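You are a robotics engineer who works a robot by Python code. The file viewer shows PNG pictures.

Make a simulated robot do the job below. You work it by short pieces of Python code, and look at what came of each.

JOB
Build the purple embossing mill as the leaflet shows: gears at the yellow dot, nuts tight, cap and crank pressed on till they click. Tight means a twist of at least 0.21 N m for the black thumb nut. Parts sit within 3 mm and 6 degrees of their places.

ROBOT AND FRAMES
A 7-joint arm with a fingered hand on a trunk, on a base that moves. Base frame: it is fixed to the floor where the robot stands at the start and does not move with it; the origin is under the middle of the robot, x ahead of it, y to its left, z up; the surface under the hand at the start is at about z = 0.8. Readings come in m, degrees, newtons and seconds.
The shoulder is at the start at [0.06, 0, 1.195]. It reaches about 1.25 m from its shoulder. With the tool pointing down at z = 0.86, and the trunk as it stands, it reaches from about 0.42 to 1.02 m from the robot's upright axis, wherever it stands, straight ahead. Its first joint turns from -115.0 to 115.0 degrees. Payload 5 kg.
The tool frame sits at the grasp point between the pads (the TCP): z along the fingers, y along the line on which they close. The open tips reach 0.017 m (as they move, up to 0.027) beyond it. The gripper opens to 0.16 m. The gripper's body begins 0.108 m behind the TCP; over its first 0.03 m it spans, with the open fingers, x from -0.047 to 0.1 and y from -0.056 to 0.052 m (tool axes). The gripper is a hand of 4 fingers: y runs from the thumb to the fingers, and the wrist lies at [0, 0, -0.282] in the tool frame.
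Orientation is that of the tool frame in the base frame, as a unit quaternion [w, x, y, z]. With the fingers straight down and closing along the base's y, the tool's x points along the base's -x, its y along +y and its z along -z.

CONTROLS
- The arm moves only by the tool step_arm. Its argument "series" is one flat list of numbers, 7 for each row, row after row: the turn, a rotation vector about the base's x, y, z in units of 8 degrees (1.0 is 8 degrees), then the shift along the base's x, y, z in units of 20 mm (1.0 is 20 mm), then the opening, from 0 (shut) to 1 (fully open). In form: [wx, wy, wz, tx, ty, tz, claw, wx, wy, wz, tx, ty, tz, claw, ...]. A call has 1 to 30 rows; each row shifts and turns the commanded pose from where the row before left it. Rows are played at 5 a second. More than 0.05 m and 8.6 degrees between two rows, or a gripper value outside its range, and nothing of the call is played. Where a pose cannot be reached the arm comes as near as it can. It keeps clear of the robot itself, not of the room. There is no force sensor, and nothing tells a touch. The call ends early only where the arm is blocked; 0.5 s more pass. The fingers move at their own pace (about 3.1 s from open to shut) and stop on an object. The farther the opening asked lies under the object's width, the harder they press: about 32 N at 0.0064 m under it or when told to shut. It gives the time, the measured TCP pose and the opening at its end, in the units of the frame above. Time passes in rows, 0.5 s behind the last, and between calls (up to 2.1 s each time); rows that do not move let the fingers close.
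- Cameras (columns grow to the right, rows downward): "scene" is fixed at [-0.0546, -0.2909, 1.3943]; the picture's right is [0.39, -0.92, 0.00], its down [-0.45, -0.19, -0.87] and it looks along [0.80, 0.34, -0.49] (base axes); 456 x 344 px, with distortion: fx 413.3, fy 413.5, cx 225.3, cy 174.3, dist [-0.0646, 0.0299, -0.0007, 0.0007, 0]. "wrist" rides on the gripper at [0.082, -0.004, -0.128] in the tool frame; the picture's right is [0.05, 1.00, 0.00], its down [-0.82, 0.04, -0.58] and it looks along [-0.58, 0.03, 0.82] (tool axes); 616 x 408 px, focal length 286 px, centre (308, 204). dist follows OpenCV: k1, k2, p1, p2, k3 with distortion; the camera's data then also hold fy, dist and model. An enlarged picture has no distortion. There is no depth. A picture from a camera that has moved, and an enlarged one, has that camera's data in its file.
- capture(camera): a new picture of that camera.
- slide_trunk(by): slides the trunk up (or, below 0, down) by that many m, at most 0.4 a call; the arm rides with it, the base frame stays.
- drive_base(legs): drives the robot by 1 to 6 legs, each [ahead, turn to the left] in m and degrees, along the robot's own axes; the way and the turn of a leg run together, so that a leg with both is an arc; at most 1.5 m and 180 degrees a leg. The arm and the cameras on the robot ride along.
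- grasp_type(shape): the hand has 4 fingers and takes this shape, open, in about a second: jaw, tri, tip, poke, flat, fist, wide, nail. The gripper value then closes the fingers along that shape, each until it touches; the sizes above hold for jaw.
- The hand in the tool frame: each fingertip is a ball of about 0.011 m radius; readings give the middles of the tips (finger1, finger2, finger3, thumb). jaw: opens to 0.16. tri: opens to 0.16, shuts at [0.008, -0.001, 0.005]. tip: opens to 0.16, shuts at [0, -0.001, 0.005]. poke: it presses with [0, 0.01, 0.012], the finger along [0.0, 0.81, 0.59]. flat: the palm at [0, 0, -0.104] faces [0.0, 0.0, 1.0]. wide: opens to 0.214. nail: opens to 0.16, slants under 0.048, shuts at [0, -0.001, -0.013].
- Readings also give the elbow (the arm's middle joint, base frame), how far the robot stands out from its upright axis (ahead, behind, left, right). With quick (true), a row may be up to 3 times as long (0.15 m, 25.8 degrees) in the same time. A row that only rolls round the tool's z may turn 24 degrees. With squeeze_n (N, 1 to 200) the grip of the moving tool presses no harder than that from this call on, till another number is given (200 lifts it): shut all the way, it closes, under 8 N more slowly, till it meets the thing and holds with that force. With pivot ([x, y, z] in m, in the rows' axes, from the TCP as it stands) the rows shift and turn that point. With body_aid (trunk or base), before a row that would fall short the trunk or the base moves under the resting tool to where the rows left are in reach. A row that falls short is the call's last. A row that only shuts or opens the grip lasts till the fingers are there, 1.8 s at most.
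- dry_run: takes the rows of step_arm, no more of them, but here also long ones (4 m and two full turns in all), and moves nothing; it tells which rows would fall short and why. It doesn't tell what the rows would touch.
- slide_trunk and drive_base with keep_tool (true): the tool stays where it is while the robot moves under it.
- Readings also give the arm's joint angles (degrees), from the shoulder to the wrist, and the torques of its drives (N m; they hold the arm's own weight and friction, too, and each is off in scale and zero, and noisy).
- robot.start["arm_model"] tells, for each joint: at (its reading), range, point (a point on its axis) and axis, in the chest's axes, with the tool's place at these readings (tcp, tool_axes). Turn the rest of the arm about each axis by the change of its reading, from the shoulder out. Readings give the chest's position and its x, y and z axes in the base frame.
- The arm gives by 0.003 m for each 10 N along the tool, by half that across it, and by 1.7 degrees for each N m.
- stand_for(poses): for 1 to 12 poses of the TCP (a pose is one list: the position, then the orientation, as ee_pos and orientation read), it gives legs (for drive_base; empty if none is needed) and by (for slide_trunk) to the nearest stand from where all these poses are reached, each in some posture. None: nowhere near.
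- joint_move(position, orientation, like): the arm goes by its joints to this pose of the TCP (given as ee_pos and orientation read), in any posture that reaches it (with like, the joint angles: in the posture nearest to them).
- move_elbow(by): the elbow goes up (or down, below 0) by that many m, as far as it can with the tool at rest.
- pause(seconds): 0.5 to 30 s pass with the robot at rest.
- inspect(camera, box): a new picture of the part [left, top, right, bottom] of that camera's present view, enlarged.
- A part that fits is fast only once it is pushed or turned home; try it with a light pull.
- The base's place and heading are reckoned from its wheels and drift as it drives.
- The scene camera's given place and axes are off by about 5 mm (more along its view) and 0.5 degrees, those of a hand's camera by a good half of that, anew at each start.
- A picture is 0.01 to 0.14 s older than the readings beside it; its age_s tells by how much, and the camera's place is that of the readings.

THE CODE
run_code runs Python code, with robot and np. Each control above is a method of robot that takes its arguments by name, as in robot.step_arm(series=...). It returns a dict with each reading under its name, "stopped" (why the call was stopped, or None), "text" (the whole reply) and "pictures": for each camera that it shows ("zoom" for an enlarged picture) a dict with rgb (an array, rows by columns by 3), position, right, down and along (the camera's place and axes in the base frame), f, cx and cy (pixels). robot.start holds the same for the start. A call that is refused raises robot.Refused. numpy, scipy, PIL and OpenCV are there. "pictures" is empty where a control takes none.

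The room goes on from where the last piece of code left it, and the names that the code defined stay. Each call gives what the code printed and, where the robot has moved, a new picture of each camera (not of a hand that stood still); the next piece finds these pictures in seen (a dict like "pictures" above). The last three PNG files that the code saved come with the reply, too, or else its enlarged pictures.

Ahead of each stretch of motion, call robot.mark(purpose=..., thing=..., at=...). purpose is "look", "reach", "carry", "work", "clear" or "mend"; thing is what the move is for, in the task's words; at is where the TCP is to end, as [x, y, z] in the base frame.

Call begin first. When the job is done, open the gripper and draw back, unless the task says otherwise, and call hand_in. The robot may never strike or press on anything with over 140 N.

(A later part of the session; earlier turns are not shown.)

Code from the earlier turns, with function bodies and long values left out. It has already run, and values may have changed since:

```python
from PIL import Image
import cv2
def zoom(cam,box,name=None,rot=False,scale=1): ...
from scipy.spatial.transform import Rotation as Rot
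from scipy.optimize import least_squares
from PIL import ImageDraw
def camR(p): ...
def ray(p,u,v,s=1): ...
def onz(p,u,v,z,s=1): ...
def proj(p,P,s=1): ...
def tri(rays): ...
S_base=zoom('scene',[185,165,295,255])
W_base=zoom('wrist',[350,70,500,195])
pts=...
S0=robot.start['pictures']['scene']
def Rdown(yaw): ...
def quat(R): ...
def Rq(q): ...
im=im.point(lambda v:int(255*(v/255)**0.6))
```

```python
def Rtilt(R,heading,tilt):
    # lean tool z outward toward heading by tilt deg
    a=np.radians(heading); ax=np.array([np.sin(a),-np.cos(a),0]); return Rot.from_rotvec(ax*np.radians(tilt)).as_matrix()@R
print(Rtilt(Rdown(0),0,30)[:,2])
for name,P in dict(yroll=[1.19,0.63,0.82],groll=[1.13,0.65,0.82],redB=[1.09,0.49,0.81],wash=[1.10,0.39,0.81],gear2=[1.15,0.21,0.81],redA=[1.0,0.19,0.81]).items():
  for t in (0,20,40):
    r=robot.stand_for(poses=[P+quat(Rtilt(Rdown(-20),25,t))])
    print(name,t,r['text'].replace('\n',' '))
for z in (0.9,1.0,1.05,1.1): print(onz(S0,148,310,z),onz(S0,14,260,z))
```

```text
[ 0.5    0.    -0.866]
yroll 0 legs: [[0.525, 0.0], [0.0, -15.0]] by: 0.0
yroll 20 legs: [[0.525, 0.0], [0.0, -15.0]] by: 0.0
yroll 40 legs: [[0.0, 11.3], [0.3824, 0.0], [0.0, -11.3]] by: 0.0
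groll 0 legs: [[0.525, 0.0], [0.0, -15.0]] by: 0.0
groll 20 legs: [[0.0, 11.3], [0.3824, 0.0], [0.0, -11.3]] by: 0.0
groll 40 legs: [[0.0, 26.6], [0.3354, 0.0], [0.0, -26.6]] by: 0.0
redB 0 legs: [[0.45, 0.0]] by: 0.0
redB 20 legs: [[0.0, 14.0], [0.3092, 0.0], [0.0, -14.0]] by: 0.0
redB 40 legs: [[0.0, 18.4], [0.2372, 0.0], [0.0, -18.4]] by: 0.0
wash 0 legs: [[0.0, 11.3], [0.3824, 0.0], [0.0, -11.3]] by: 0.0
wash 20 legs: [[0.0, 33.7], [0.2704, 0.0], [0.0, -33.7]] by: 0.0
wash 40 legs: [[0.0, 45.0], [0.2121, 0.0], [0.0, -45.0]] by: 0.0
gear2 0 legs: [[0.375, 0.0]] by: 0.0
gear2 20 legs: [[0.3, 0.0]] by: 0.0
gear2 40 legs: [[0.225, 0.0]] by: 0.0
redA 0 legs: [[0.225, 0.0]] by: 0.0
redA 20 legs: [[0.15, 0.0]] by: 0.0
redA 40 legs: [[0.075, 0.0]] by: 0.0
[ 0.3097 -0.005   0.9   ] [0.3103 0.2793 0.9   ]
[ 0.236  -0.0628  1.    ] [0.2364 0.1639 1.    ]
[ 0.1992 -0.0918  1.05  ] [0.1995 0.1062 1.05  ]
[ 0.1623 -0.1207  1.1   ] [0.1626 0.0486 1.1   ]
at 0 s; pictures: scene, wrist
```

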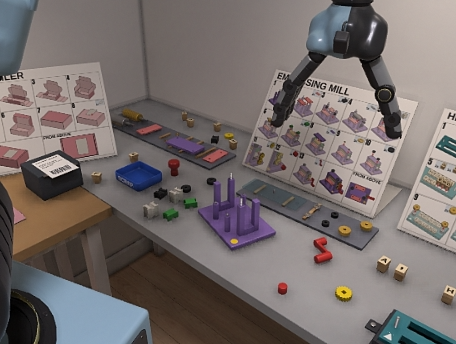

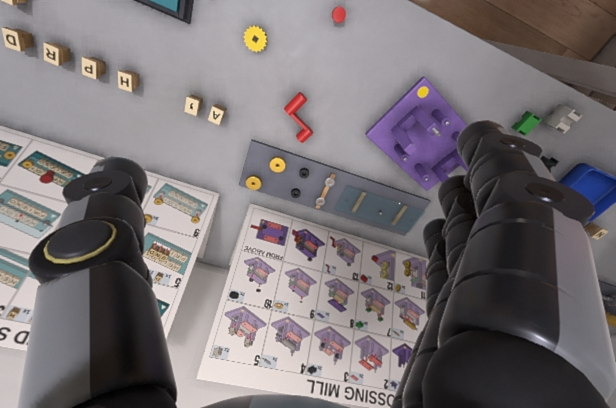

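```python
from scipy.ndimage import map_coordinates, gaussian_filter
mm=1e-3
def T_(R=np.eye(3),p=(0,0,0)):
    T=np.eye(4);T[:3,:3]=R;T[:3,3]=p;return T
def Rz(d): return Rot.from_euler('z',d,degrees=True).as_matrix()
def Rx(d): return Rot.from_euler('x',d,degrees=True).as_matrix()
def Ry(d): return Rot.from_euler('y',d,degrees=True).as_matrix()
def ap(T,P): return np.asarray(P,float)@T[:3,:3].T+T[:3,3]
inv=np.linalg.inv
def dT(v): return T_(Rot.from_rotvec(np.radians(v[3:6])).as_matrix(),np.array(v[:3])*mm)
def box(x0,x1,y0,y1,z0,z1,n=8,edges=True): return dict(k='box',lo=np.array([min(x0,x1),min(y0,y1),min(z0,z1)])*mm,hi=np.array([max(x0,x1),max(y0,y1),max(z0,z1)])*mm,n=n,e=edges)
def cyl(p0,p1,r,n=8,nc=20,edges=True,ends=(1,1)): return dict(k='cyl',p0=np.array(p0,float)*mm,p1=np.array(p1,float)*mm,r=r*mm,n=n,nc=nc,e=edges,ends=ends)
def circ(c,ax,r,nc=20,a0=0,a1=360): return dict(k='circ',c=np.array(c,float)*mm,ax=np.array(ax,float),r=r*mm,nc=nc,e=True,a0=a0,a1=a1)
def seg(p0,p1,n=6): return dict(k='seg',p0=np.array(p0,float)*mm,p1=np.array(p1,float)*mm,n=n,e=True)
def poly(pts,n=4,close=True): return [seg(pts[i],pts[(i+1)%len(pts)],n) for i in range(len(pts)-(0 if close else 1))]
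def perp(a):
    a=a/np.linalg.norm(a); h=np.array([0,1.,0]) if abs(a[1])<0.9 else np.array([1.,0,0]); e1=np.cross(h,a);e1/=np.linalg.norm(e1); return a,e1,np.cross(a,e1)
def samples(prims,c,mult=1):
    P=[];D=[]
    def line(a,b,n):
        n=n*mult; t=(np.arange(n)+.5)/n
        if mult==1: t=0.08+0.84*t
        P.append(a+np.outer(t,b-a)); d=(b-a)/np.linalg.norm(b-a); D.append(np.tile(d,(n,1)))
    def ring(ce,ax,r,n,a0=0,a1=360):
        n=n*mult;a,e1,e2=perp(ax); t=np.radians(a0+(a1-a0)*(np.arange(n)+.5)/n)
        P.append(ce+r*(np.outer(np.cos(t),e1)+np.outer(np.sin(t),e2))); D.append(-np.outer(np.sin(t),e1)+np.outer(np.cos(t),e2))
    for q in prims:
        if not q['e']: continue
        if q['k']=='box':
            B=[q['lo'],q['hi']]
            for ax in range(3):
                o=[i for i in range(3) if i!=ax]
                for i in (0,1):
                    for j in (0,1):
                        a=np.zeros(3);a[o[0]]=B[i][o[0]];a[o[1]]=B[j][o[1]];b=a.copy();a[ax]=B[0][ax];b[ax]=B[1][ax];line(a,b,q['n'])
        elif q['k']=='cyl':
            ax=q['p1']-q['p0'];a=ax/np.linalg.norm(ax)
            if q['ends'][0]: ring(q['p0'],a,q['r'],q['nc'])
            if q['ends'][1]: ring(q['p1'],a,q['r'],q['nc'])
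            w=c-q['p0'];w=w-a*(w@a);d=np.linalg.norm(w);w/=d;s=np.cross(a,w);k=min(q['r']/d,.99)
            for sg in (1,-1):
                off=q['r']*(k*w+sg*np.sqrt(1-k*k)*s); line(q['p0']+off,q['p1']+off,q['n'])
        elif q['k']=='circ': ring(q['c'],q['ax'],q['r'],q['nc'],q['a0'],q['a1'])
        elif q['k']=='seg': line(q['p0'],q['p1'],q['n'])
    return np.vstack(P),np.vstack(D)
def hidden(prims,P,c,sh=0.25*mm):
    d=c-P; H=np.zeros(len(P),bool)
    with np.errstate(all='ignore'):
      for q in prims:
        if q['k']=='box':
            t0=(q['lo']+sh-P)/d;t1=(q['hi']-sh-P)/d
            a=np.minimum(t0,t1).max(1);b=np.maximum(t0,t1).min(1); H|=(a<b)&(b>0)&(a<1)
        elif q['k']=='cyl':
            ax=q['p1']-q['p0'];L=np.linalg.norm(ax);a=ax/L;o=P-q['p0'];oz=o@a;dz=d@a
            op=o-np.outer(oz,a);dp=d-np.outer(dz,a);A=(dp**2).sum(1);B=(op*dp).sum(1);C=(op**2).sum(1)-(q['r']-sh)**2
            ds=B*B-A*C;s=np.sqrt(np.maximum(ds,0));ta=(-B-s)/A;tb=(-B+s)/A
            u0=(sh-oz)/dz;u1=(L-sh-oz)/dz;lo=np.maximum(ta,np.minimum(u0,u1));hi=np.minimum(tb,np.maximum(u0,u1))
            H|=(ds>0)&(lo<hi)&(hi>0)&(lo<1)
    return H
def visible(prims,T,p,occ=(),mult=1):
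    c=ap(inv(T),p['position']);P,D=samples(prims,c,mult);H=hidden(prims,P,c);W=ap(T,P)
    for pr,To in occ:
        Ti=inv(To);H|=hidden(pr,ap(Ti,W),ap(Ti,p['position']))
    return W,D@T[:3,:3].T,~H
def assoc(p,W,D,vis,rng,thr=3.0,gate=None):
    if '_s' not in p: p['_s']=np.stack([gaussian_filter(np.sqrt(p['rgb'][...,i].astype(np.float32)/255)*255,0.9) for i in range(3)],-1)
    im=p['_s'];h,w=im.shape[:2]
    uv=proj(p,W);t=proj(p,W+D*1e-4)-uv;ln=np.linalg.norm(t,axis=1);t/=ln[:,None]+1e-12;n=np.stack([-t[:,1],t[:,0]],1)
    ok=vis&(uv[:,0]>4)&(uv[:,0]<w-4)&(uv[:,1]>4)&(uv[:,1]<h-4)
    s=np.arange(-rng-1,rng+1.01,0.25)
    acc=0
    for o in (-2,-1,0,1,2):
        X=uv[:,None,:]+s[None,:,None]*n[:,None,:]+o*t[:,None,:]-0.5
        acc=acc+np.stack([map_coordinates(im[...,i],[X[...,1],X[...,0]],order=1,mode='nearest') for i in range(3)],-1)/5
    g=np.zeros(acc.shape[:2]);g[:,2:-2]=np.linalg.norm(acc[:,4:]-acc[:,:-4],axis=2)
    pk=np.zeros_like(g,bool);pk[:,3:-3]=(g[:,3:-3]>=g[:,2:-4])&(g[:,3:-3]>=g[:,4:-2])
    sc=np.sqrt(g)*pk*np.exp(-0.5*(s/(0.7*rng))**2);i=sc.argmax(1);ii=np.arange(len(i));gm=g[ii,i]*pk[ii,i]
    # centroid refinement
    wgt=np.maximum(g-0.6*gm[:,None],0)*(np.abs(s[None]-s[i][:,None])<=1.5);off=(wgt*s).sum(1)/(wgt.sum(1)+1e-9)
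    ok&=gm>thr
    if gate is not None:
        a=acc[ii,np.clip(i-8,0,len(s)-1)]**2/255;b=acc[ii,np.clip(i+8,0,len(s)-1)]**2/255; ok&=gate(a)|gate(b)
    return ok,uv+off[:,None]*n,n,np.minimum(gm/12,1)**0.5
def efit(build,x0,prior,rngs=(8,5,3,2),gate=None,thr=3.0,verbose=True,fs=0.6):
    # build(x)-> list of (pic,prims,T,occ); prior: sigma per parameter
    x=np.array(x0,float);x0=x.copy();prior=np.array(prior,float)
    for rng in rngs:
        A=[]
        for p,pr,T,occ in build(x):
            W,D,v=visible(pr,T,p,occ);A.append(assoc(p,W,D,v,rng*p.get('k',1),thr,gate))
        def res(x):
            r=[]
            for (p,pr,T,occ),(ok,q,n,wt) in zip(build(x),A):
                P,_=samples(pr,ap(inv(T),p['position']));r.append(((proj(p,ap(T,P[ok]))-q[ok])*n[ok]).sum(1)*wt[ok]*p.get('w',1))
            return np.concatenate(r)
        for it in range(4):
            r=res(x);J=np.stack([(res(x+np.eye(len(x))[i]*0.01)-r)/0.01 for i in range(len(x))],1)
            w=1/(1+(r/(fs*max(1,rng/3)))**2)
            H=J.T@(J*w[:,None])+np.diag(1/prior**2);x=x-np.linalg.solve(H,J.T@(w*r)+(x-x0)/prior**2)
    r=res(x);sd=np.sqrt(np.diag(inv(H)))
    if verbose: print('n',[int(a[0].sum()) for a in A],'med|r| %.2f inl %.2f'%(np.median(abs(r)),np.mean(abs(r)<1)))
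    return x,sd
def overlay(p,items,name=None,s=2,occ=True,gamma=1,pts=None):
    im=Image.fromarray((255*(p['rgb']/255.)**gamma).astype(np.uint8));im=im.resize((int(im.width*s),int(im.height*s)),Image.LANCZOS);d=ImageDraw.Draw(im)
    cols=[(0,255,0),(255,255,0),(0,255,255),(255,0,255),(255,128,0)]
    for i,(pr,T) in enumerate(items):
        W,D,v=visible(pr,T,p,[it for j,it in enumerate(items) if j!=i] if occ else (),mult=3)
        for u in proj(p,W[v],s): d.ellipse([u[0]-1.2,u[1]-1.2,u[0]+.2,u[1]+.2],fill=cols[i%5])
    if pts is not None:
        for u in proj(p,pts,s): d.line([u[0]-6,u[1],u[0]+6,u[1]],fill=(255,0,0));d.line([u[0],u[1]-6,u[0],u[1]+6],fill=(255,0,0))
    if name: im.save(name)
    return im
def moved(p,Tn):
    q=dict(p);q['position']=Tn[:3,3];q['right'],q['down'],q['along']=Tn[:3,0],Tn[:3,1],Tn[:3,2];return q
def camT(p): return T_(camR(p),p['position'])
def prep(p):
    p['_s']=np.stack([gaussian_filter(np.sqrt(p['rgb'][...,i].astype(np.float32)/255)*255,0.9) for i in range(3)],-1);return p
# manual bundle first
def millpts(d):
    L,W,cx,cy,H,hs,px,py,hp,dx,dy=d
    return dict(dot=(dx,-dy,0),studN=(cx,-cy,hs),studF=(-cx,cy,hs),postNR=(cx,cy,H),postFL=(-cx,-cy,H),postN=(cx,-cy,H),pinA=(px,-py,hp),pinB=(-px,-py,hp),pinC=(-px,py,hp),pinD=(px,py,hp),c1=(L/2,-W/2,0),c2=(L/2,W/2,0),c3=(-L/2,W/2,0),c4=(-L/2,-W/2,0),
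       fA=(px,-py,0),fB=(-px,-py,0))
obsS=dict(dot=(411,586),studN=(466,254),studF=(388,56),postNR=(578,268),postFL=(280,134),postN=(464,309),pinA=(358,374),pinB=(268,284),pinC=(481,218),c1=(391,634),c2=(732,507),c3=(443,245),c4=(129,342))
obsW=dict(dot=(482,115),studN=(563,335),postNR=(418,412),pinA=(609,277),pinC=(503,572),pinD=(391,465),c1=(485,36),c2=(182,337),c3=(501,630))
def res(x):
    T=T_(Rz(x[2]),(x[0]*mm,x[1]*mm,0.81));M=millpts(x[3:14]);S=moved(S_base,camT(S_base)@dT(x[14:20]))
    r=[(proj(S,ap(T,np.array(M[k])*mm),2)[0]-v) for k,v in obsS.items()]+[(proj(W_base,ap(T,np.array(M[k])*mm),1.6)[0]-v) for k,v in obsW.items()]
    return np.concatenate(r+[x[14:17]/6,x[17:20]/0.5])
o=least_squares(res,[700,10,-128,160,120,50,18,80,95,22,38,45,60,45]+[0]*6);print(o.x,np.abs(o.fun).max())
```

```text
[ 701.5916   -9.5549 -127.575   169.257   118.4068   54.9673   19.2308   81.6812   99.4254   27.8782   38.1907   48.4366   68.4907   44.1975
   10.1642    1.8634   -5.3636    0.0198    0.2643    0.0954] 4.864436765219409
at 0 s; pictures: none, as the robot has not moved
```

```python
MD=dict(L=169.3,W=118.4,T=10,cx=55,cy=19.2,a=13,b=13,H=81.7,sill=16,hs=99.4,rs=3,px=27.9,py=38.2,rp=6.5,hq=44,hp=48.4,rpin=2.4,dx=68.5,dy=44.2,rd=7.5)
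def mill(d):
    g=type('o',(),d);pr=[box(-g.L/2,g.L/2,-g.W/2,g.W/2,-g.T,0,n=14),circ((g.dx,-g.dy,0.2),(0,0,1),g.rd)]
    for sx in (1,-1):
        for sy in (1,-1):
            pr.append(box(sx*g.cx-g.a/2,sx*g.cx+g.a/2,sy*g.cy-g.b/2,sy*g.cy+g.b/2,0,g.H,n=6))
            pr.append(cyl((sx*g.px,sy*g.py,0),(sx*g.px,sy*g.py,g.hq),g.rp,nc=12))
            pr.append(cyl((sx*g.px,sy*g.py,g.hq),(sx*g.px,sy*g.py,g.hp),g.rpin,n=2,nc=8))
        pr.append(box(sx*g.cx-g.a/2,sx*g.cx+g.a/2,-g.cy+g.b/2,g.cy-g.b/2,0,g.sill,n=4))
        pr.append(cyl((sx*g.cx,-sx*g.cy,g.H),(sx*g.cx,-sx*g.cy,g.hs),g.rs,n=5,nc=8))
    return pr
Ss=[prep(zoom('scene',b)) for b in ([190,168,266,225],[203,196,279,253])]
Ws=[prep(zoom('wrist',b)) for b in ([360,72,463,140],[365,125,468,193])]
keys=list(MD)
def build(x):
    T=T_(Rz(x[2]),(x[0]*mm,x[1]*mm,0.81));pr=mill(dict(zip(keys,x[9:])))
    return [(moved(p,camT(p)@dT(x[3:9])),pr,T,()) for p in Ss]+[(p,pr,T,()) for p in Ws]
x0=list(o.x[:3])+list(o.x[14:20])+list(MD.values())
x,sd=efit(build,x0,[5,5,2]+[5]*3+[.5]*3+[2]*len(MD),rngs=(6,4,3,2))
print(x[:9]);print({k:round(v,2) for k,v in zip(keys,x[9:])})
B=build(x)
overlay(B[0][0],[(B[0][1],B[0][2])],'a.png');overlay(B[2][0],[(B[0][1],B[0][2])],'b.png',s=1.6);overlay(B[3][0],[(B[0][1],B[0][2])],'c.png',s=1.6)
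xm=x.copy()
```

```text
n [377, 405, 256, 293] med|r| 0.42 inl 0.83
[ 703.0686   -8.0827 -127.6969    9.4483    2.8624  -10.0483    0.1218    0.2376   -0.0926]
{'L': np.float64(171.85), 'W': np.float64(118.8), 'T': np.float64(12.25), 'cx': np.float64(55.82), 'cy': np.float64(19.27), 'a': np.float64(13.51), 'b': np.float64(13.43), 'H': np.float64(80.29), 'sill': np.float64(16.3), 'hs': np.float64(98.72), 'rs': np.float64(2.76), 'px': np.float64(28.27), 'py': np.float64(38.49), 'rp': np.float64(6.84), 'hq': np.float64(42.25), 'hp': np.float64(47.24), 'rpin': np.float64(2.51), 'dx': np.float64(70.41), 'dy': np.float64(44.46), 'rd': np.float64(8.05)}
at 0 s; pictures: a.png, b.png, c.png
```

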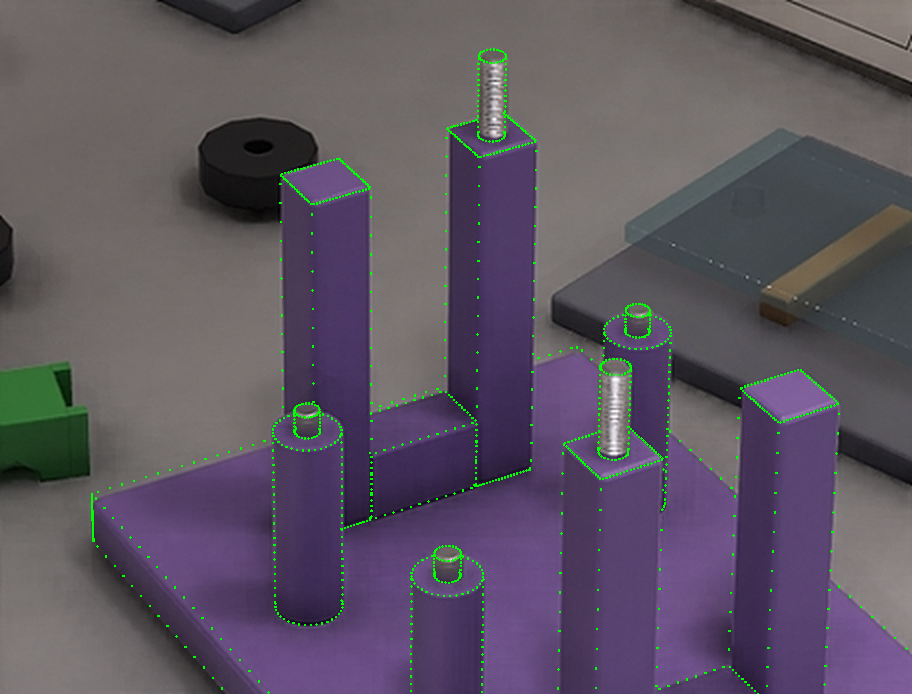

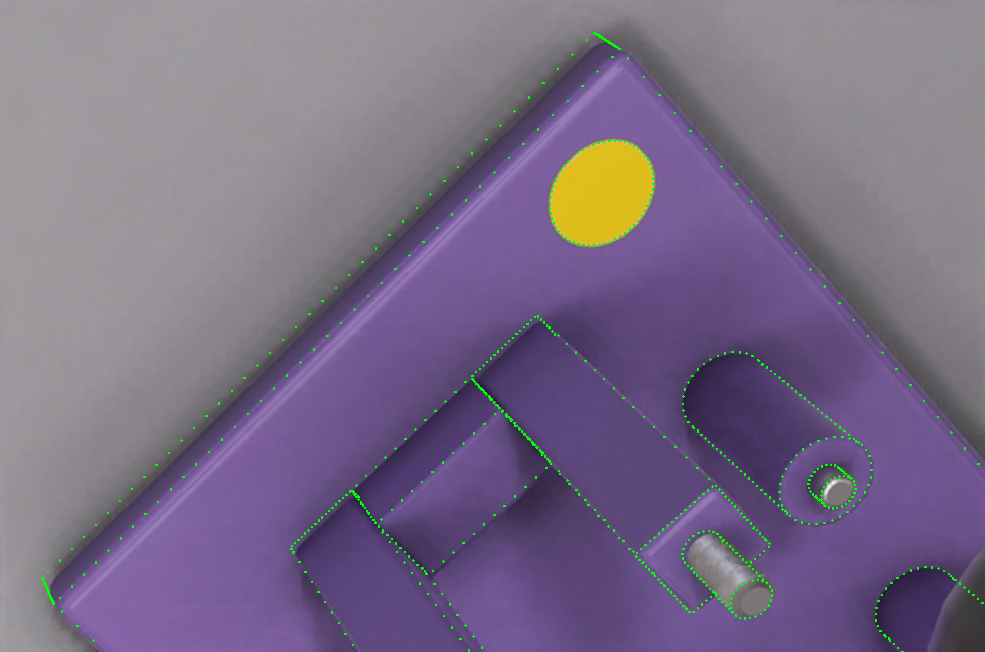

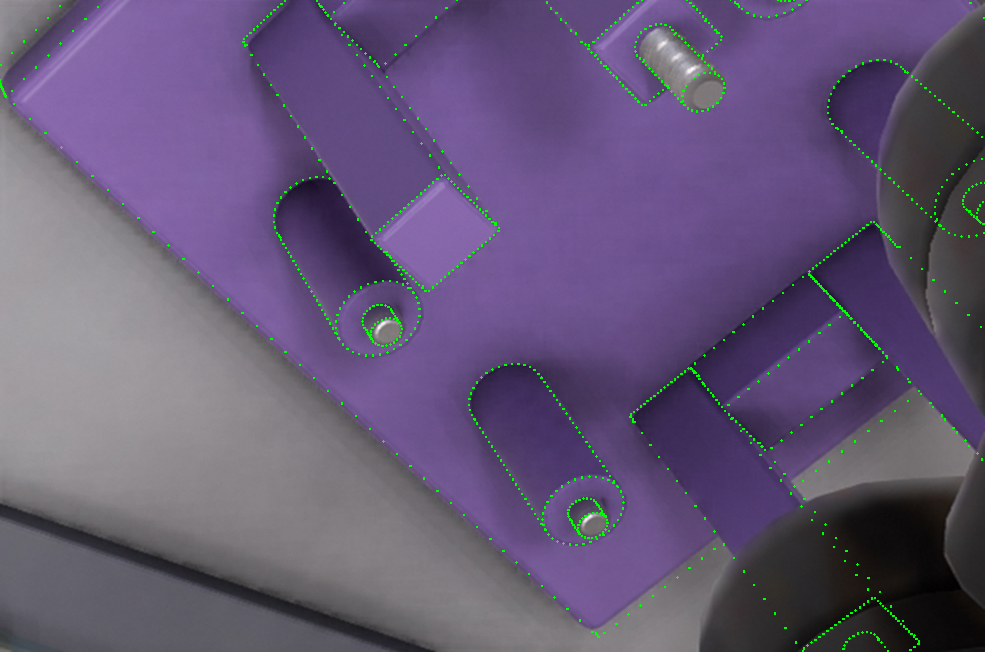

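```python
MD=dict(zip(keys,[float(v) for v in xm[9:]]))
dS=camT(S0)@dT(xm[3:9])  # corrected scene camera
def sz(u,v,w=76):
    h=w*344/456; u=min(max(u,w/2),456-w/2); v=min(max(v,h/2),344-h/2)
    return moved(prep(zoom('scene',[round(u-w/2),round(v-h/2),round(u-w/2)+w,round(v-h/2)+int(h)])),dS)
def save(p,name,s=2,gamma=1,grid=0):
    im=Image.fromarray((255*(p['rgb']/255.)**gamma).astype(np.uint8));im=im.resize((int(im.width*s),int(im.height*s)),Image.LANCZOS)
    if grid:
        d=ImageDraw.Draw(im)
        for x in range(0,im.width,grid):
            for y in range(0,im.height,grid): d.ellipse([x-1,y-1,x+1,y+1],fill=(0,255,255))
    im.save(name);return im
Zroll=sz(135,122);Zmid=sz(197,145);Zblk=sz(178,200)
save(Zroll,'a.png',gamma=.7);save(Zmid,'b.png',gamma=.7);save(Zblk,'c.png',gamma=.7)
```

```text
at 0 s; pictures: a.png, b.png, c.png
```

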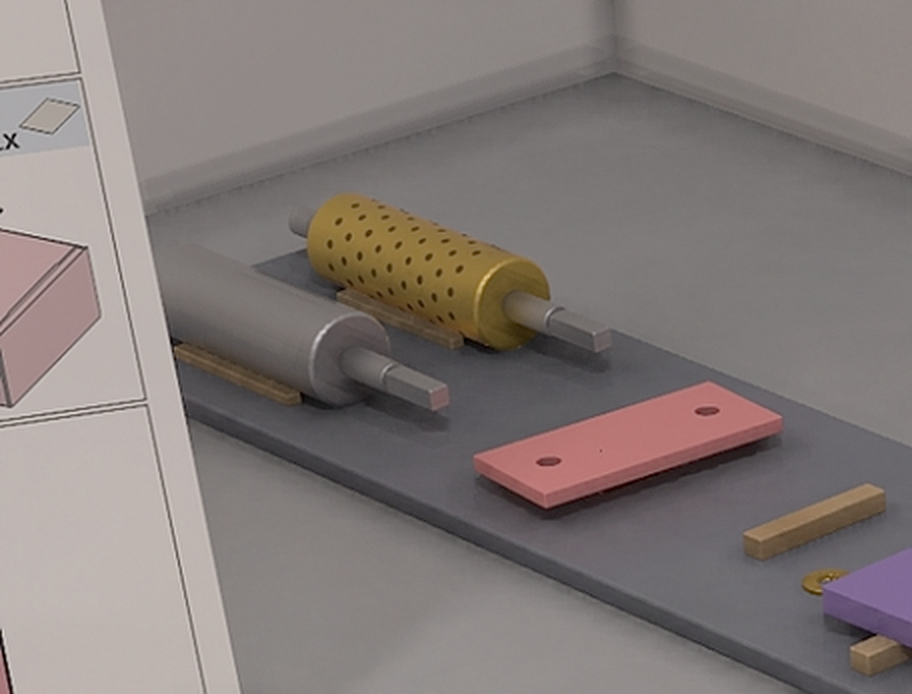

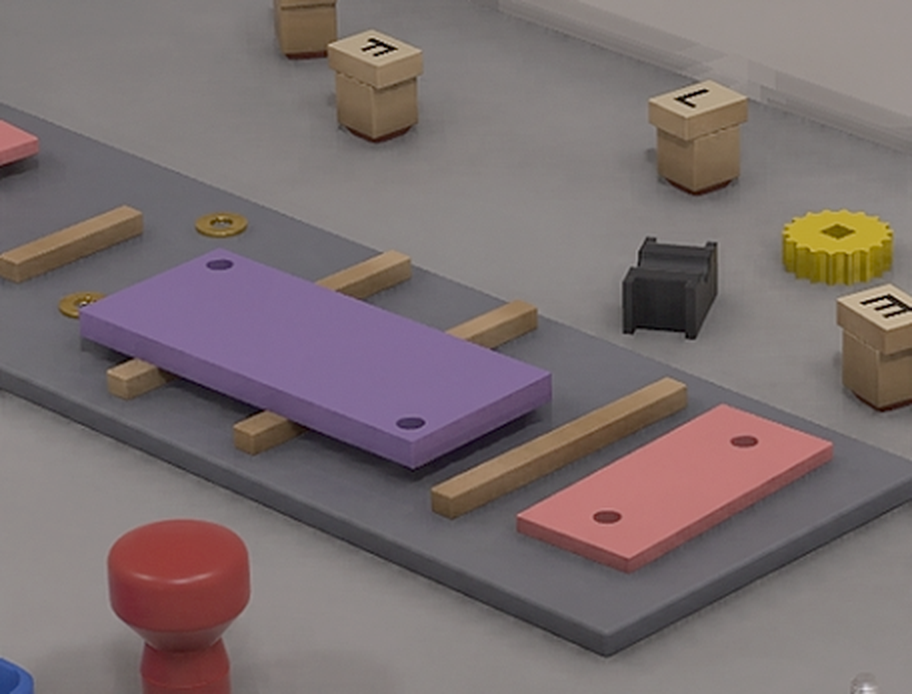

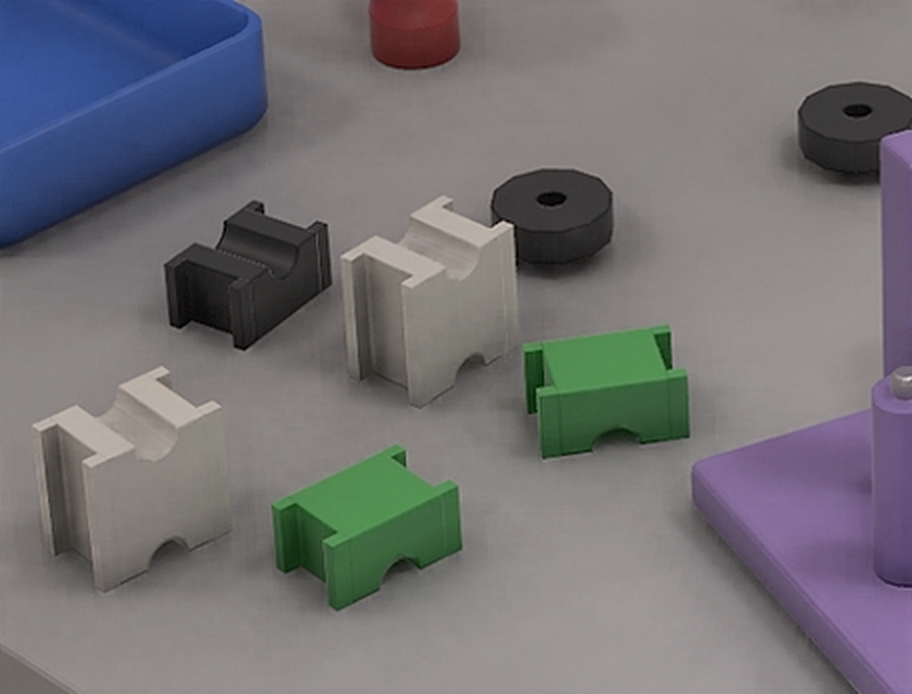

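```python
ZT=0.798
def block(tx=21,ly=32,cy=24,fl=3,h=16,top=True,bot=False,rg=5.5):
    pr=[box(-tx/2,tx/2,-cy/2,cy/2,0,h,edges=False),box(tx/2-fl,tx/2,-ly/2,ly/2,0,h,edges=False),box(-tx/2,-tx/2+fl,-ly/2,ly/2,0,h,edges=False)]
    for sy in (1,-1):
        o=[(tx/2,sy*ly/2),(tx/2-fl,sy*ly/2),(tx/2-fl,sy*cy/2),(-tx/2+fl,sy*cy/2),(-tx/2+fl,sy*ly/2),(-tx/2,sy*ly/2)]
        for z,gr in ((0,bot),(h,top)):
            y0=sy*rg if gr else 0
            pts=[(tx/2,y0)]+o+[(-tx/2,y0)]
            for a,b in zip(pts[:-1],pts[1:]): pr.append(seg(a+(z,),b+(z,),n=5 if np.hypot(a[0]-b[0],a[1]-b[1])>8 else 2))
            if gr: pr.append(seg((tx/2,y0,z),(-tx/2,y0,z),5))
        for a in o: pr.append(seg(a+(0,),a+(h,),5))
    for sx in (1,-1):
        if top: pr.append(circ((sx*tx/2,0,h),(1,0,0),rg,8,-90,90))
        if bot: pr.append(circ((sx*tx/2,0,0),(1,0,0),rg,8,90,270))
    return pr
def quadpose(p,c,z,s=2):
    P=np.array([onz(p,*u,z,s) for u in c]);ce=P.mean(0);d=(P[1]-P[0]+P[2]-P[3])/2;e=(P[3]-P[0]+P[2]-P[1])/2
    return ce,np.degrees(np.arctan2(d[1],d[0])),np.linalg.norm(d)*1000,np.linalg.norm(e)*1000
PP={}
ini={'green2':([(273,503),(326,541),(460,484),(402,446)],16,False,True),'green1':([(525,344),(539,390),(688,371),(671,326)],16,False,True),
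'white2':([(33,425),(88,463),(222,403),(165,367)],32,True,True),'white1':([(341,254),(409,285),(514,222),(446,197)],32,True,True),'black1':([(164,264),(238,288),(329,222),(260,201)],16,True,False)}
items=[]
for k,(c,h,top,bot) in ini.items():
    ce,yaw,a,b=quadpose(Zblk,c,ZT+h*mm)
    bf=lambda x:[(Zblk,block(*x[3:8],top,bot,x[8]),T_(Rz(x[2]),(x[0]*mm,x[1]*mm,ZT)),())]
    x,sd=efit(bf,[ce[0]/mm,ce[1]/mm,yaw,a,b,b-8,3,h,5.5],[5,5,5,2,2,2,1,3,1],rngs=(5,3,2))
    print(k,x);items.append(bf(x)[0][1:3]);PP[k]=items[-1][1]
overlay(Zblk,items,'a.png',gamma=.7)
def plate(L,W,t,hx,hy,rh,hy2=None):
    hy2=-hy if hy2 is None else hy2
    return [box(-L/2,L/2,-W/2,W/2,0,t,n=12),circ((hx,hy,t),(0,0,1),rh,14),circ((-hx,hy2,t),(0,0,1),rh,14)]
items=[]
for k,p,c,z,t,hx,hy in (('redA',Zmid,[(517,516),(722,405),(833,445),(627,560)],ZT+.008,4,28,0),('top',Zmid,[(80,308),(413,440),(551,375),(224,253)],ZT+.018,8,56,-19),('redB',Zroll,[(474,456),(711,381),(782,419),(546,497)],ZT+.013,4,28,0)):
    ce,yaw,a,b=quadpose(p,c,z+.002);print(k,ce,yaw,a,b)
    bf=lambda x:[(p,plate(*x[3:]),T_(Rz(x[2]),(x[0]*mm,x[1]*mm,z+.002-t*mm)),())]
    x,sd=efit(bf,[ce[0]/mm,ce[1]/mm,yaw,a,b,t,hx,hy,3],[5,5,5,2,2,2,2,2,1],rngs=(5,3,2));print(x);items.append(bf(x)[0][1:3]);PP[k]=items[-1][1]
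overlay(Zmid,items,'b.png',gamma=.7)
for uv in [(602,340),(600,338),(515,302),(297,220),(337,232)]: print(onz(Zroll,*uv,ZT+.021,2))
for uv in [(439,399),(350,360)]: print(onz(Zroll,*uv,ZT+.021,2))
```

```text
n [104] med|r| 0.10 inl 1.00
green2 [ 664.0278  149.4691 -113.6953   20.9643   32.1758   24.1882    2.9563   16.0622    5.2428]
n [101] med|r| 0.20 inl 0.96
green1 [ 729.0038  127.3514 -142.095    20.7599   32.2264   24.2965    2.8554   16.0282    5.2989]
n [112] med|r| 0.13 inl 0.97
white2 [ 650.5933  196.8827 -113.3014   21.2487   32.4814   24.4314    3.2653   31.3607    5.2983]
n [117] med|r| 0.14 inl 0.99
white1 [ 735.5998  173.4856 -104.1839   21.2108   32.456    24.5004    3.2137   31.3357    5.304 ]
n [113] med|r| 0.16 inl 0.96
black1 [739.6034 222.8849 -97.1209  20.5996  32.3011  24.036    2.769   16.3374   5.1587]
redA [1.0008 0.1788 0.808 ] -15.506578458066912 84.75848558843619 38.33664409080962
n [135] med|r| 0.10 inl 0.99
[1000.3797  178.5187  -15.2111   85.0824   37.9731    4.6108   28.2925   -0.1233    3.4623]
top [1.0198 0.2961 0.818 ] -106.67841673612801 126.22177004234645 52.364578740178665
n [134] med|r| 0.13 inl 0.99
[1020.0469  296.7203 -106.8011  127.7186   54.498     8.0009   55.7593  -19.3755    3.5457]
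redB [1.0911 0.4785 0.813 ] -23.39777281399726 85.40836864936311 39.88957590909089
n [136] med|r| 0.12 inl 1.00
[1090.5949  478.4228  -22.9607   84.9969   38.6015    4.5732   28.4235   -0.3954    3.4082]
[1.1418 0.5199 0.819 ]
[1.143  0.5214 0.819 ]
[1.1581 0.5626 0.819 ]
[1.1915 0.6693 0.819 ]
[1.1875 0.6507 0.819 ]
[1.0815 0.5395 0.819 ]
[1.0968 0.5823 0.819 ]
at 0 s; pictures: a.png, b.png
```

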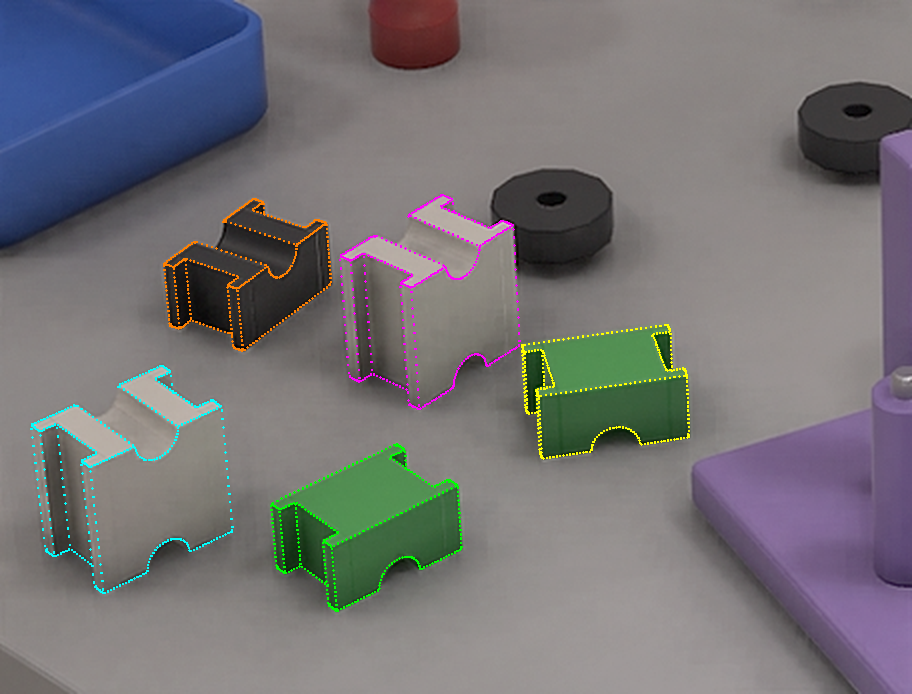

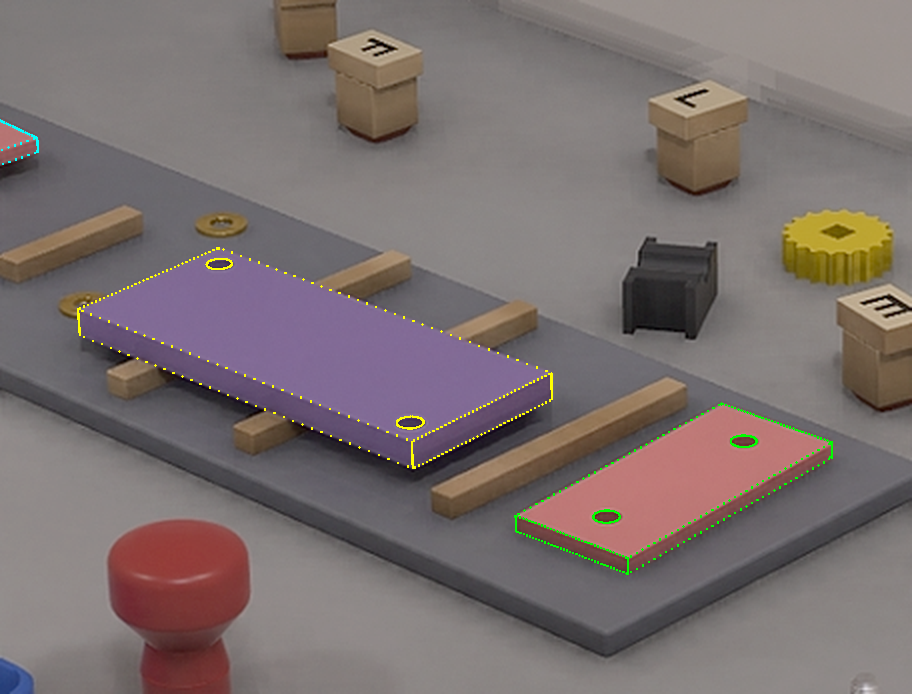

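```python
Zh=moved(zoom('scene',[245,0,435,145]),dS)
Tt=T_(Rq(robot.start['orientation']),robot.start['ee_pos'])
tips=ap(Tt,robot.start['fingertips'])
overlay(Zh,[],'a.png',s=2.2,gamma=.6,pts=np.vstack([tips,Tt[:3,3],ap(Tt,[0,0,-.104])]))
print(proj(Zh,tips,2.2))
Zl=moved(zoom('scene',[0,50,140,190]),dS);save(Zl,'b.png')
```

```text
[[141.1548 639.4891]
 [169.7056 607.1067]
 [190.6979 580.5624]
 [729.727  684.5011]]
at 0 s; pictures: a.png, b.png
```

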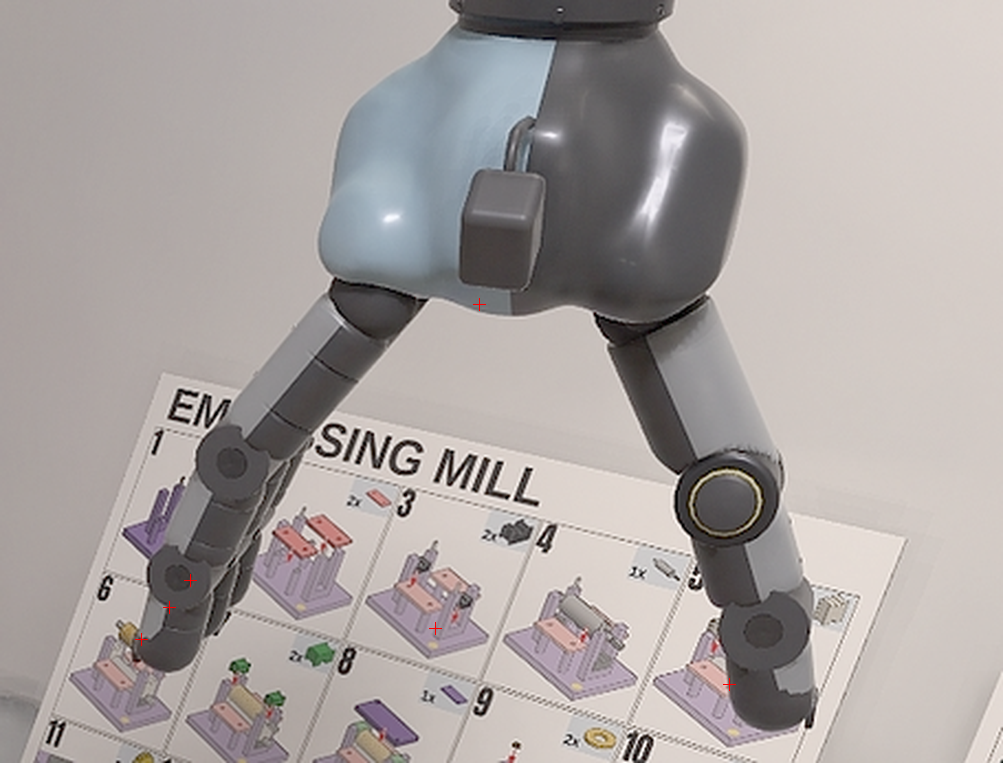

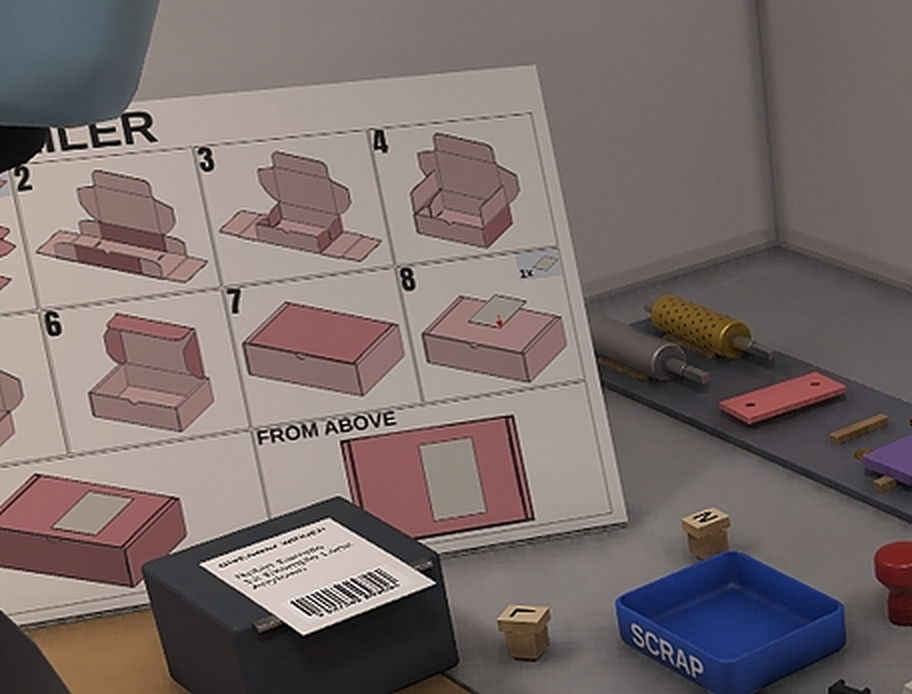

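```python
Zf=zoom('scene',[0,170,230,344]);Zw=zoom('wrist',[400,0,616,143])
def bearing(p,u,v,s):
    o,d=ray(p,u,v,s);return o[:2],d[:2]/np.linalg.norm(d[:2])
def isect(a,b):
    t=np.linalg.solve(np.stack([a[1],-b[1]],1),b[0]-a[0]);return a[0]+t[0]*a[1]
for us in ((345,260),(360,300),(402,215),(450,490)):
    print(us,[isect(bearing(Zf,*us,2),bearing(Zw,*uw,1.5)) for uw in ((600,213),(900,285),(800,370),(800,400))])
print('wood corner',onz(Zf,455,143,.80,2),onz(Zf,455,180,.76,2),onz(Zf,60,325,.80,2))
print('rear leg foot',onz(Zf,640,335,0,2),'skirting',onz(Zf,445,415,0,2),onz(Zf,610,315,0,2))
for z in (1.06,1.08,1.1): print(z,[onz(Zf,*u,z,2)[:2] for u in ((229,640),(200,540),(120,485),(588,548))])
# mailer leaflet
a=onz(Zl,628,522,ZT,2);b=onz(Zl,60,622,ZT,2);print('mailer foot',a,b)
d=(a-b)/np.linalg.norm(a-b);o_,r_=ray(Zl,537,66,2);t=((a-o_)@d)/(r_@d);print('mailer top',o_+t*r_)
Sc=moved(S0,dS)
a=onz(Sc,241,165,ZT);b=onz(Sc,373,219,ZT);d=(a-b)/np.linalg.norm(a-b);print('mill leaflet foot',a,b)
for e,u in ((a,(277,69)),(b,(417,101))):
    o_,r_=ray(Sc,*u);t=((e-o_)@d)/(r_@d);print(' top',o_+t*r_)
print('walls',onz(Zroll,615,72,ZT,2),onz(Zroll,150,215,ZT,2),onz(Zroll,905,178,ZT,2),onz(Zmid,900,150,ZT,2))
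AM=robot.start['arm_model'];q0=np.array(AM['at']);QL=np.array(AM['range']);AP=np.array(AM['point']);AX=np.array(AM['axis']);AX/=np.linalg.norm(AX,axis=1)[:,None]
TT0=T_(np.array(AM['tool_axes']).T,AM['tcp'])
def fk(q):
    T=np.eye(4);J=[];pts=[]
    for i in range(7):
        J.append((T[:3,:3]@AX[i],ap(T,AP[i])));R=Rot.from_rotvec(AX[i]*np.radians(q[i]-q0[i])).as_matrix();T=T@T_(R,AP[i]-R@AP[i])
    return T@TT0,J
def ik(Tg,q,it=150,mid=0.02):
    q=np.array(q,float)
    for k in range(it):
        T,J=fk(q);e=np.r_[Tg[:3,3]-T[:3,3],0.3*Rot.from_matrix(Tg[:3,:3]@T[:3,:3].T).as_rotvec()]
        Jm=np.array([np.r_[np.cross(a,T[:3,3]-p),0.3*a] for a,p in J]).T
        if np.linalg.norm(e)<2e-4: break
        dq=Jm.T@np.linalg.solve(Jm@Jm.T+4e-4*np.eye(6),e);dq*=min(1,0.3/abs(dq).max());q=np.clip(q+np.degrees(dq),QL[:,0],QL[:,1])
    return q,np.linalg.norm(e)
T,J=fk(q0);print([np.round(np.linalg.norm(J[i][1]-J[j][1]),3) for i,j in ((1,3),(3,5),(1,5))])
```

```text
(345, 260) [array([0.592 , 0.3909]), array([0.5962, 0.3954]), array([0.6512, 0.4534]), array([0.6686, 0.4717])]
(360, 300) [array([0.5912, 0.3842]), array([0.5953, 0.3885]), array([0.6496, 0.4453]), array([0.6667, 0.4632])]
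(402, 215) [array([0.5844, 0.3259]), array([0.5881, 0.3295]), array([0.6362, 0.3759]), array([0.6512, 0.3904])]
(450, 490) [array([0.5848, 0.3296]), array([0.5885, 0.3332]), array([0.637 , 0.3803]), array([0.6522, 0.395 ])]
wood corner [0.6414 0.3236 0.8   ] [0.651  0.3373 0.76  ] [0.4026 0.4162 0.8   ]
rear leg foot [1.3029 0.6519 0.    ] skirting [1.0802 0.7957 0.    ] [1.3218 0.7096 0.    ]
1.06 [array([ 0.1303, -0.0298]), array([0.1524, 0.001 ]), array([0.1589, 0.0363]), array([ 0.1912, -0.0967])]
1.08 [array([ 0.1192, -0.0454]), array([ 0.14  , -0.0165]), array([0.1461, 0.0167]), array([ 0.1765, -0.1083])]
1.1 [array([ 0.1082, -0.061 ]), array([ 0.1276, -0.034 ]), array([ 0.1333, -0.0029]), array([ 0.1618, -0.1199])]
mailer foot [0.8973 0.4781 0.798 ] [0.6506 0.7112 0.798 ]
mailer top [0.9879 0.574  1.0675]
mill leaflet foot [0.9919 0.0883 0.798 ] [ 0.8558 -0.3178  0.798 ]
 top [1.1455 0.0368 1.0632]
 top [ 0.9852 -0.3612  1.0708]
walls [1.412 0.688 0.798] [1.2209 0.7537 0.798 ] [1.3563 0.5341 0.798 ] [1.2516 0.2161 0.798 ]
[np.float64(0.501), np.float64(0.463), np.float64(0.624)]
at 0 s; pictures: 056_zoom.png, 057_zoom.png
```

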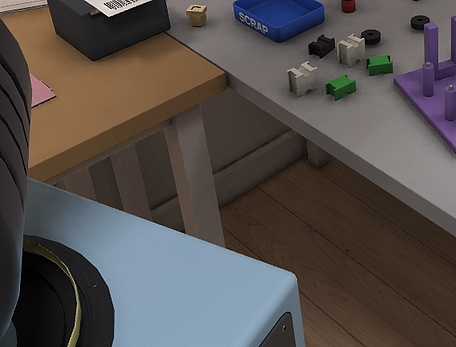

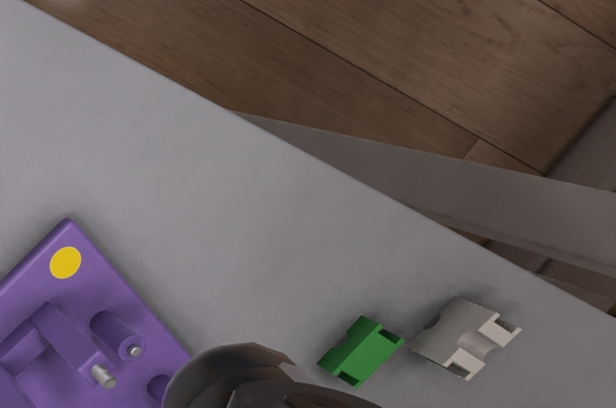

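```python
Zg1=sz(335,290);Zcap=sz(290,280);Zcr=sz(322,250);Znut=sz(200,185);Zg2=sz(222,140)
Hs0=[prep(zoom('scene',b)) for b in ([250,85,326,142],[355,90,431,147])]
Hw0=[prep(zoom('wrist',b)) for b in ([60,140,163,208],[440,110,543,178])]
Wg1=prep(zoom('wrist',[220,5,323,73]));Wcap=prep(zoom('wrist',[290,0,393,68]));Wcr=prep(zoom('wrist',[250,85,353,153]))
Wmat=prep(zoom('wrist',[230,135,333,203]))
class St: pass
st=St();st.r=robot.start;st.T=T_(Rq(robot.start['orientation']),robot.start['ee_pos']);st.g=0.16;st.log=[]
def meas(r=None):
    r=r or st.r;return T_(Rq(r['orientation']),r['ee_pos'])
def ang(Ra,Rb): return np.degrees(np.linalg.norm(Rot.from_matrix(Rb@Ra.T).as_rotvec()))
def interp(Ta,Tb,t):
    w=Rot.from_matrix(Tb[:3,:3]@Ta[:3,:3].T).as_rotvec();return T_(Rot.from_rotvec(w*t).as_matrix()@Ta[:3,:3],Ta[:3,3]+t*(Tb[:3,3]-Ta[:3,3]))
def plan(wps,T0=None,g0=None,acc=0.014,blend=0.04):
    # wps: (T, opening or None, metres per row); corners are rounded; returns poses and openings per row
    T0=st.T if T0 is None else T0;g0=st.g if g0 is None else g0
    Ts=[T0];gs=[g0];vs=[]
    for T,g,v in wps: Ts.append(T);gs.append(gs[-1] if g is None else g);vs.append(v)
    KR=0.046/8.0
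    def dist(a,b): return max(np.linalg.norm(a[:3,3]-b[:3,3]),ang(a[:3,:3],b[:3,:3])*KR,1e-6)
    n=len(wps);dl=[np.linalg.norm(Ts[i][:3,3]-Ts[i+1][:3,3])+1e-9 for i in range(n)]
    cut=[(0,0)]+[ (min(blend,.4*dl[i-1],.4*dl[i])/dl[i-1],min(blend,.4*dl[i-1],.4*dl[i])/dl[i]) for i in range(1,n)]+[(0,0)]
    D=[]
    for i in range(n):
        for t in np.linspace(cut[i][1],1-cut[i+1][0],40): D.append((interp(Ts[i],Ts[i+1],t),gs[i]+t*(gs[i+1]-gs[i]),vs[i]))
        if i<n-1:
            a=interp(Ts[i],Ts[i+1],1-cut[i+1][0]);b=interp(Ts[i+1],Ts[i+2],cut[i+1][1]);ga=D[-1][1];gb=gs[i+1]+cut[i+1][1]*(gs[i+2]-gs[i+1])
            for t in np.linspace(0,1,14)[1:-1]: D.append((interp(interp(a,Ts[i+1],t),interp(Ts[i+1],b,t),t),ga+t*(gb-ga),vs[i]+t*(vs[i+1]-vs[i])))
    ds=np.array([dist(D[i][0],D[i+1][0]) for i in range(len(D)-1)]);v=np.array([d[2] for d in D],float);v[0]=v[-1]=min(0.002,v[0],v[-1])
    for i in range(1,len(v)): v[i]=min(v[i],np.sqrt(v[i-1]**2+2*acc*ds[i-1]))
    for i in range(len(v)-2,-1,-1): v[i]=min(v[i],np.sqrt(v[i+1]**2+2*acc*ds[i]))
    t=np.r_[0,np.cumsum(2*ds/(v[1:]+v[:-1]))];N=max(1,int(np.ceil(t[-1]-0.05)));out=[]
    for k in range(1,N+1):
        f=np.interp(t[-1]*k/N,t,np.arange(len(t)));i=min(int(f),len(t)-2);f-=i
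        out.append((interp(D[i][0],D[i+1][0],f),D[i][1]+f*(D[i+1][1]-D[i][1])))
    return out
GM=[0.16]
def rows(P,T0=None):
    T=st.T if T0 is None else T0;R=[]
    for Tn,g in P:
        R+=list(np.degrees(Rot.from_matrix(Tn[:3,:3]@T[:3,:3].T).as_rotvec())/8)+list((Tn[:3,3]-T[:3,3])/0.02)+[float(np.clip(g/GM[0],0,1))];T=Tn
    return [float(a) for a in R]
def show(r=None):
    r=r or st.r;M=meas(r)
    print('t',r['t'],'stop',r['stopped'],'pos',r['ee_pos'],'err mm',np.round((M[:3,3]-st.T[:3,3])*1000,1),'deg',np.round(np.degrees(Rot.from_matrix(M[:3,:3]@st.T[:3,:3].T).as_rotvec()),2),'grip',r['grip_width'],'\n q',r['joint angles'],'tq',r['joint torques'])
def play(P,quiet=False,**kw):
    nchunk=int(np.ceil(len(P)/30));sz_=int(np.ceil(len(P)/nchunk))
    for i in range(0,len(P),sz_):
        c=P[i:i+sz_];r=robot.step_arm(series=rows(c),**kw);st.r=r;st.T=c[-1][0];st.g=c[-1][1];st.log.append((st.T.copy(),{k:v for k,v in r.items() if k!='pictures'}))
        if r['stopped']:
            print('STOPPED',r['text']);st.T=meas(r);raise RuntimeError('stopped')
    if not quiet: show()
    return r
def go(wps,quiet=False,acc=0.014,blend=0.04,**kw): return play(plan(wps,acc=acc,blend=blend),quiet,**kw)
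def dry(wps,**kw):
    P=plan(wps);k=int(np.ceil(len(P)/30));Q=P[k-1::k]
    if Q[-1] is not P[-1]: Q=Q[:29]+[P[-1]]
    r=robot.dry_run(series=rows(Q),**kw);print(len(P),'rows:',r['text'][:700]);return r
def mark(purpose,thing,T): robot.mark(purpose=purpose,thing=thing,at=[float(a) for a in (T[:3,3] if np.ndim(T)==2 else T)])
off=np.array([0.23,0.045,0])
for name,P,R in (('mill near',[0.665,0.0,0.84],Rdown(142)),('mill gear side',[0.665,-0.055,0.84],Rdown(52)),('redB',[1.09,.478,.81],Rdown(67)),('yroll',[1.172,.607,.82],Rtilt(Rdown(162),72,35)),('yroll2',[1.172,.607,.82],Rtilt(Rdown(-18),72,35)),('cap',[.535,-.175,.81],Rdown(90))):
    print(name,end=' ');dry([(T_(R,np.array(P)-off+[0,0,.15]),None,.046),(T_(R,np.array(P)-off),None,.046)])
```

```text
mill near 13 rows: every row is in reach
fingertips at the last pose, as now bent (base frame): [[0.345, -0.013, 0.832], [0.364, 0.011, 0.832], [0.382, 0.034, 0.832], [0.507, -0.101, 0.835]]
mill gear side 12 rows: every row is in reach
fingertips at the last pose, as now bent (base frame): [[0.467, -0.01, 0.832], [0.49, -0.029, 0.832], [0.514, -0.047, 0.832], [0.378, -0.172, 0.835]]
redB 22 rows: every row is in reach
fingertips at the last pose, as now bent (base frame): [[0.867, 0.528, 0.802], [0.895, 0.517, 0.802], [0.922, 0.505, 0.802], [0.823, 0.349, 0.805]]
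yroll 25 rows: every row is in reach
fingertips at the last pose, as now bent (base frame): [[0.851, 0.571, 0.796], [0.858, 0.594, 0.813], [0.866, 0.617, 0.83], [1.031, 0.536, 0.815]]
yroll2 25 rows: every row is in reach
fingertips at the last pose, as now bent (base frame): [[1.037, 0.562, 0.83], [1.029, 0.538, 0.813], [1.022, 0.515, 0.796], [0.856, 0.593, 0.815]]
cap 14 rows: would fall short: row 9, 10 (row 9: joint 4 at its end (1 is at the shoulder); short by 0.023 m and 0.0 degrees; the last pose is in reach with the trunk moved by 0.05 m; with body_aid the robot looks for a place from which the rows are in reach)
fingertips at the last pose, as now bent (base frame): [[0.275, -0.13, 0.802], [0.305, -0.13, 0.802], [0.335, -0.129, 0.802], [0.305, -0.312, 0.805]]
at 0 s; pictures: scene, wrist, 068_zoom.png, 069_zoom.png, 070_zoom.png
```

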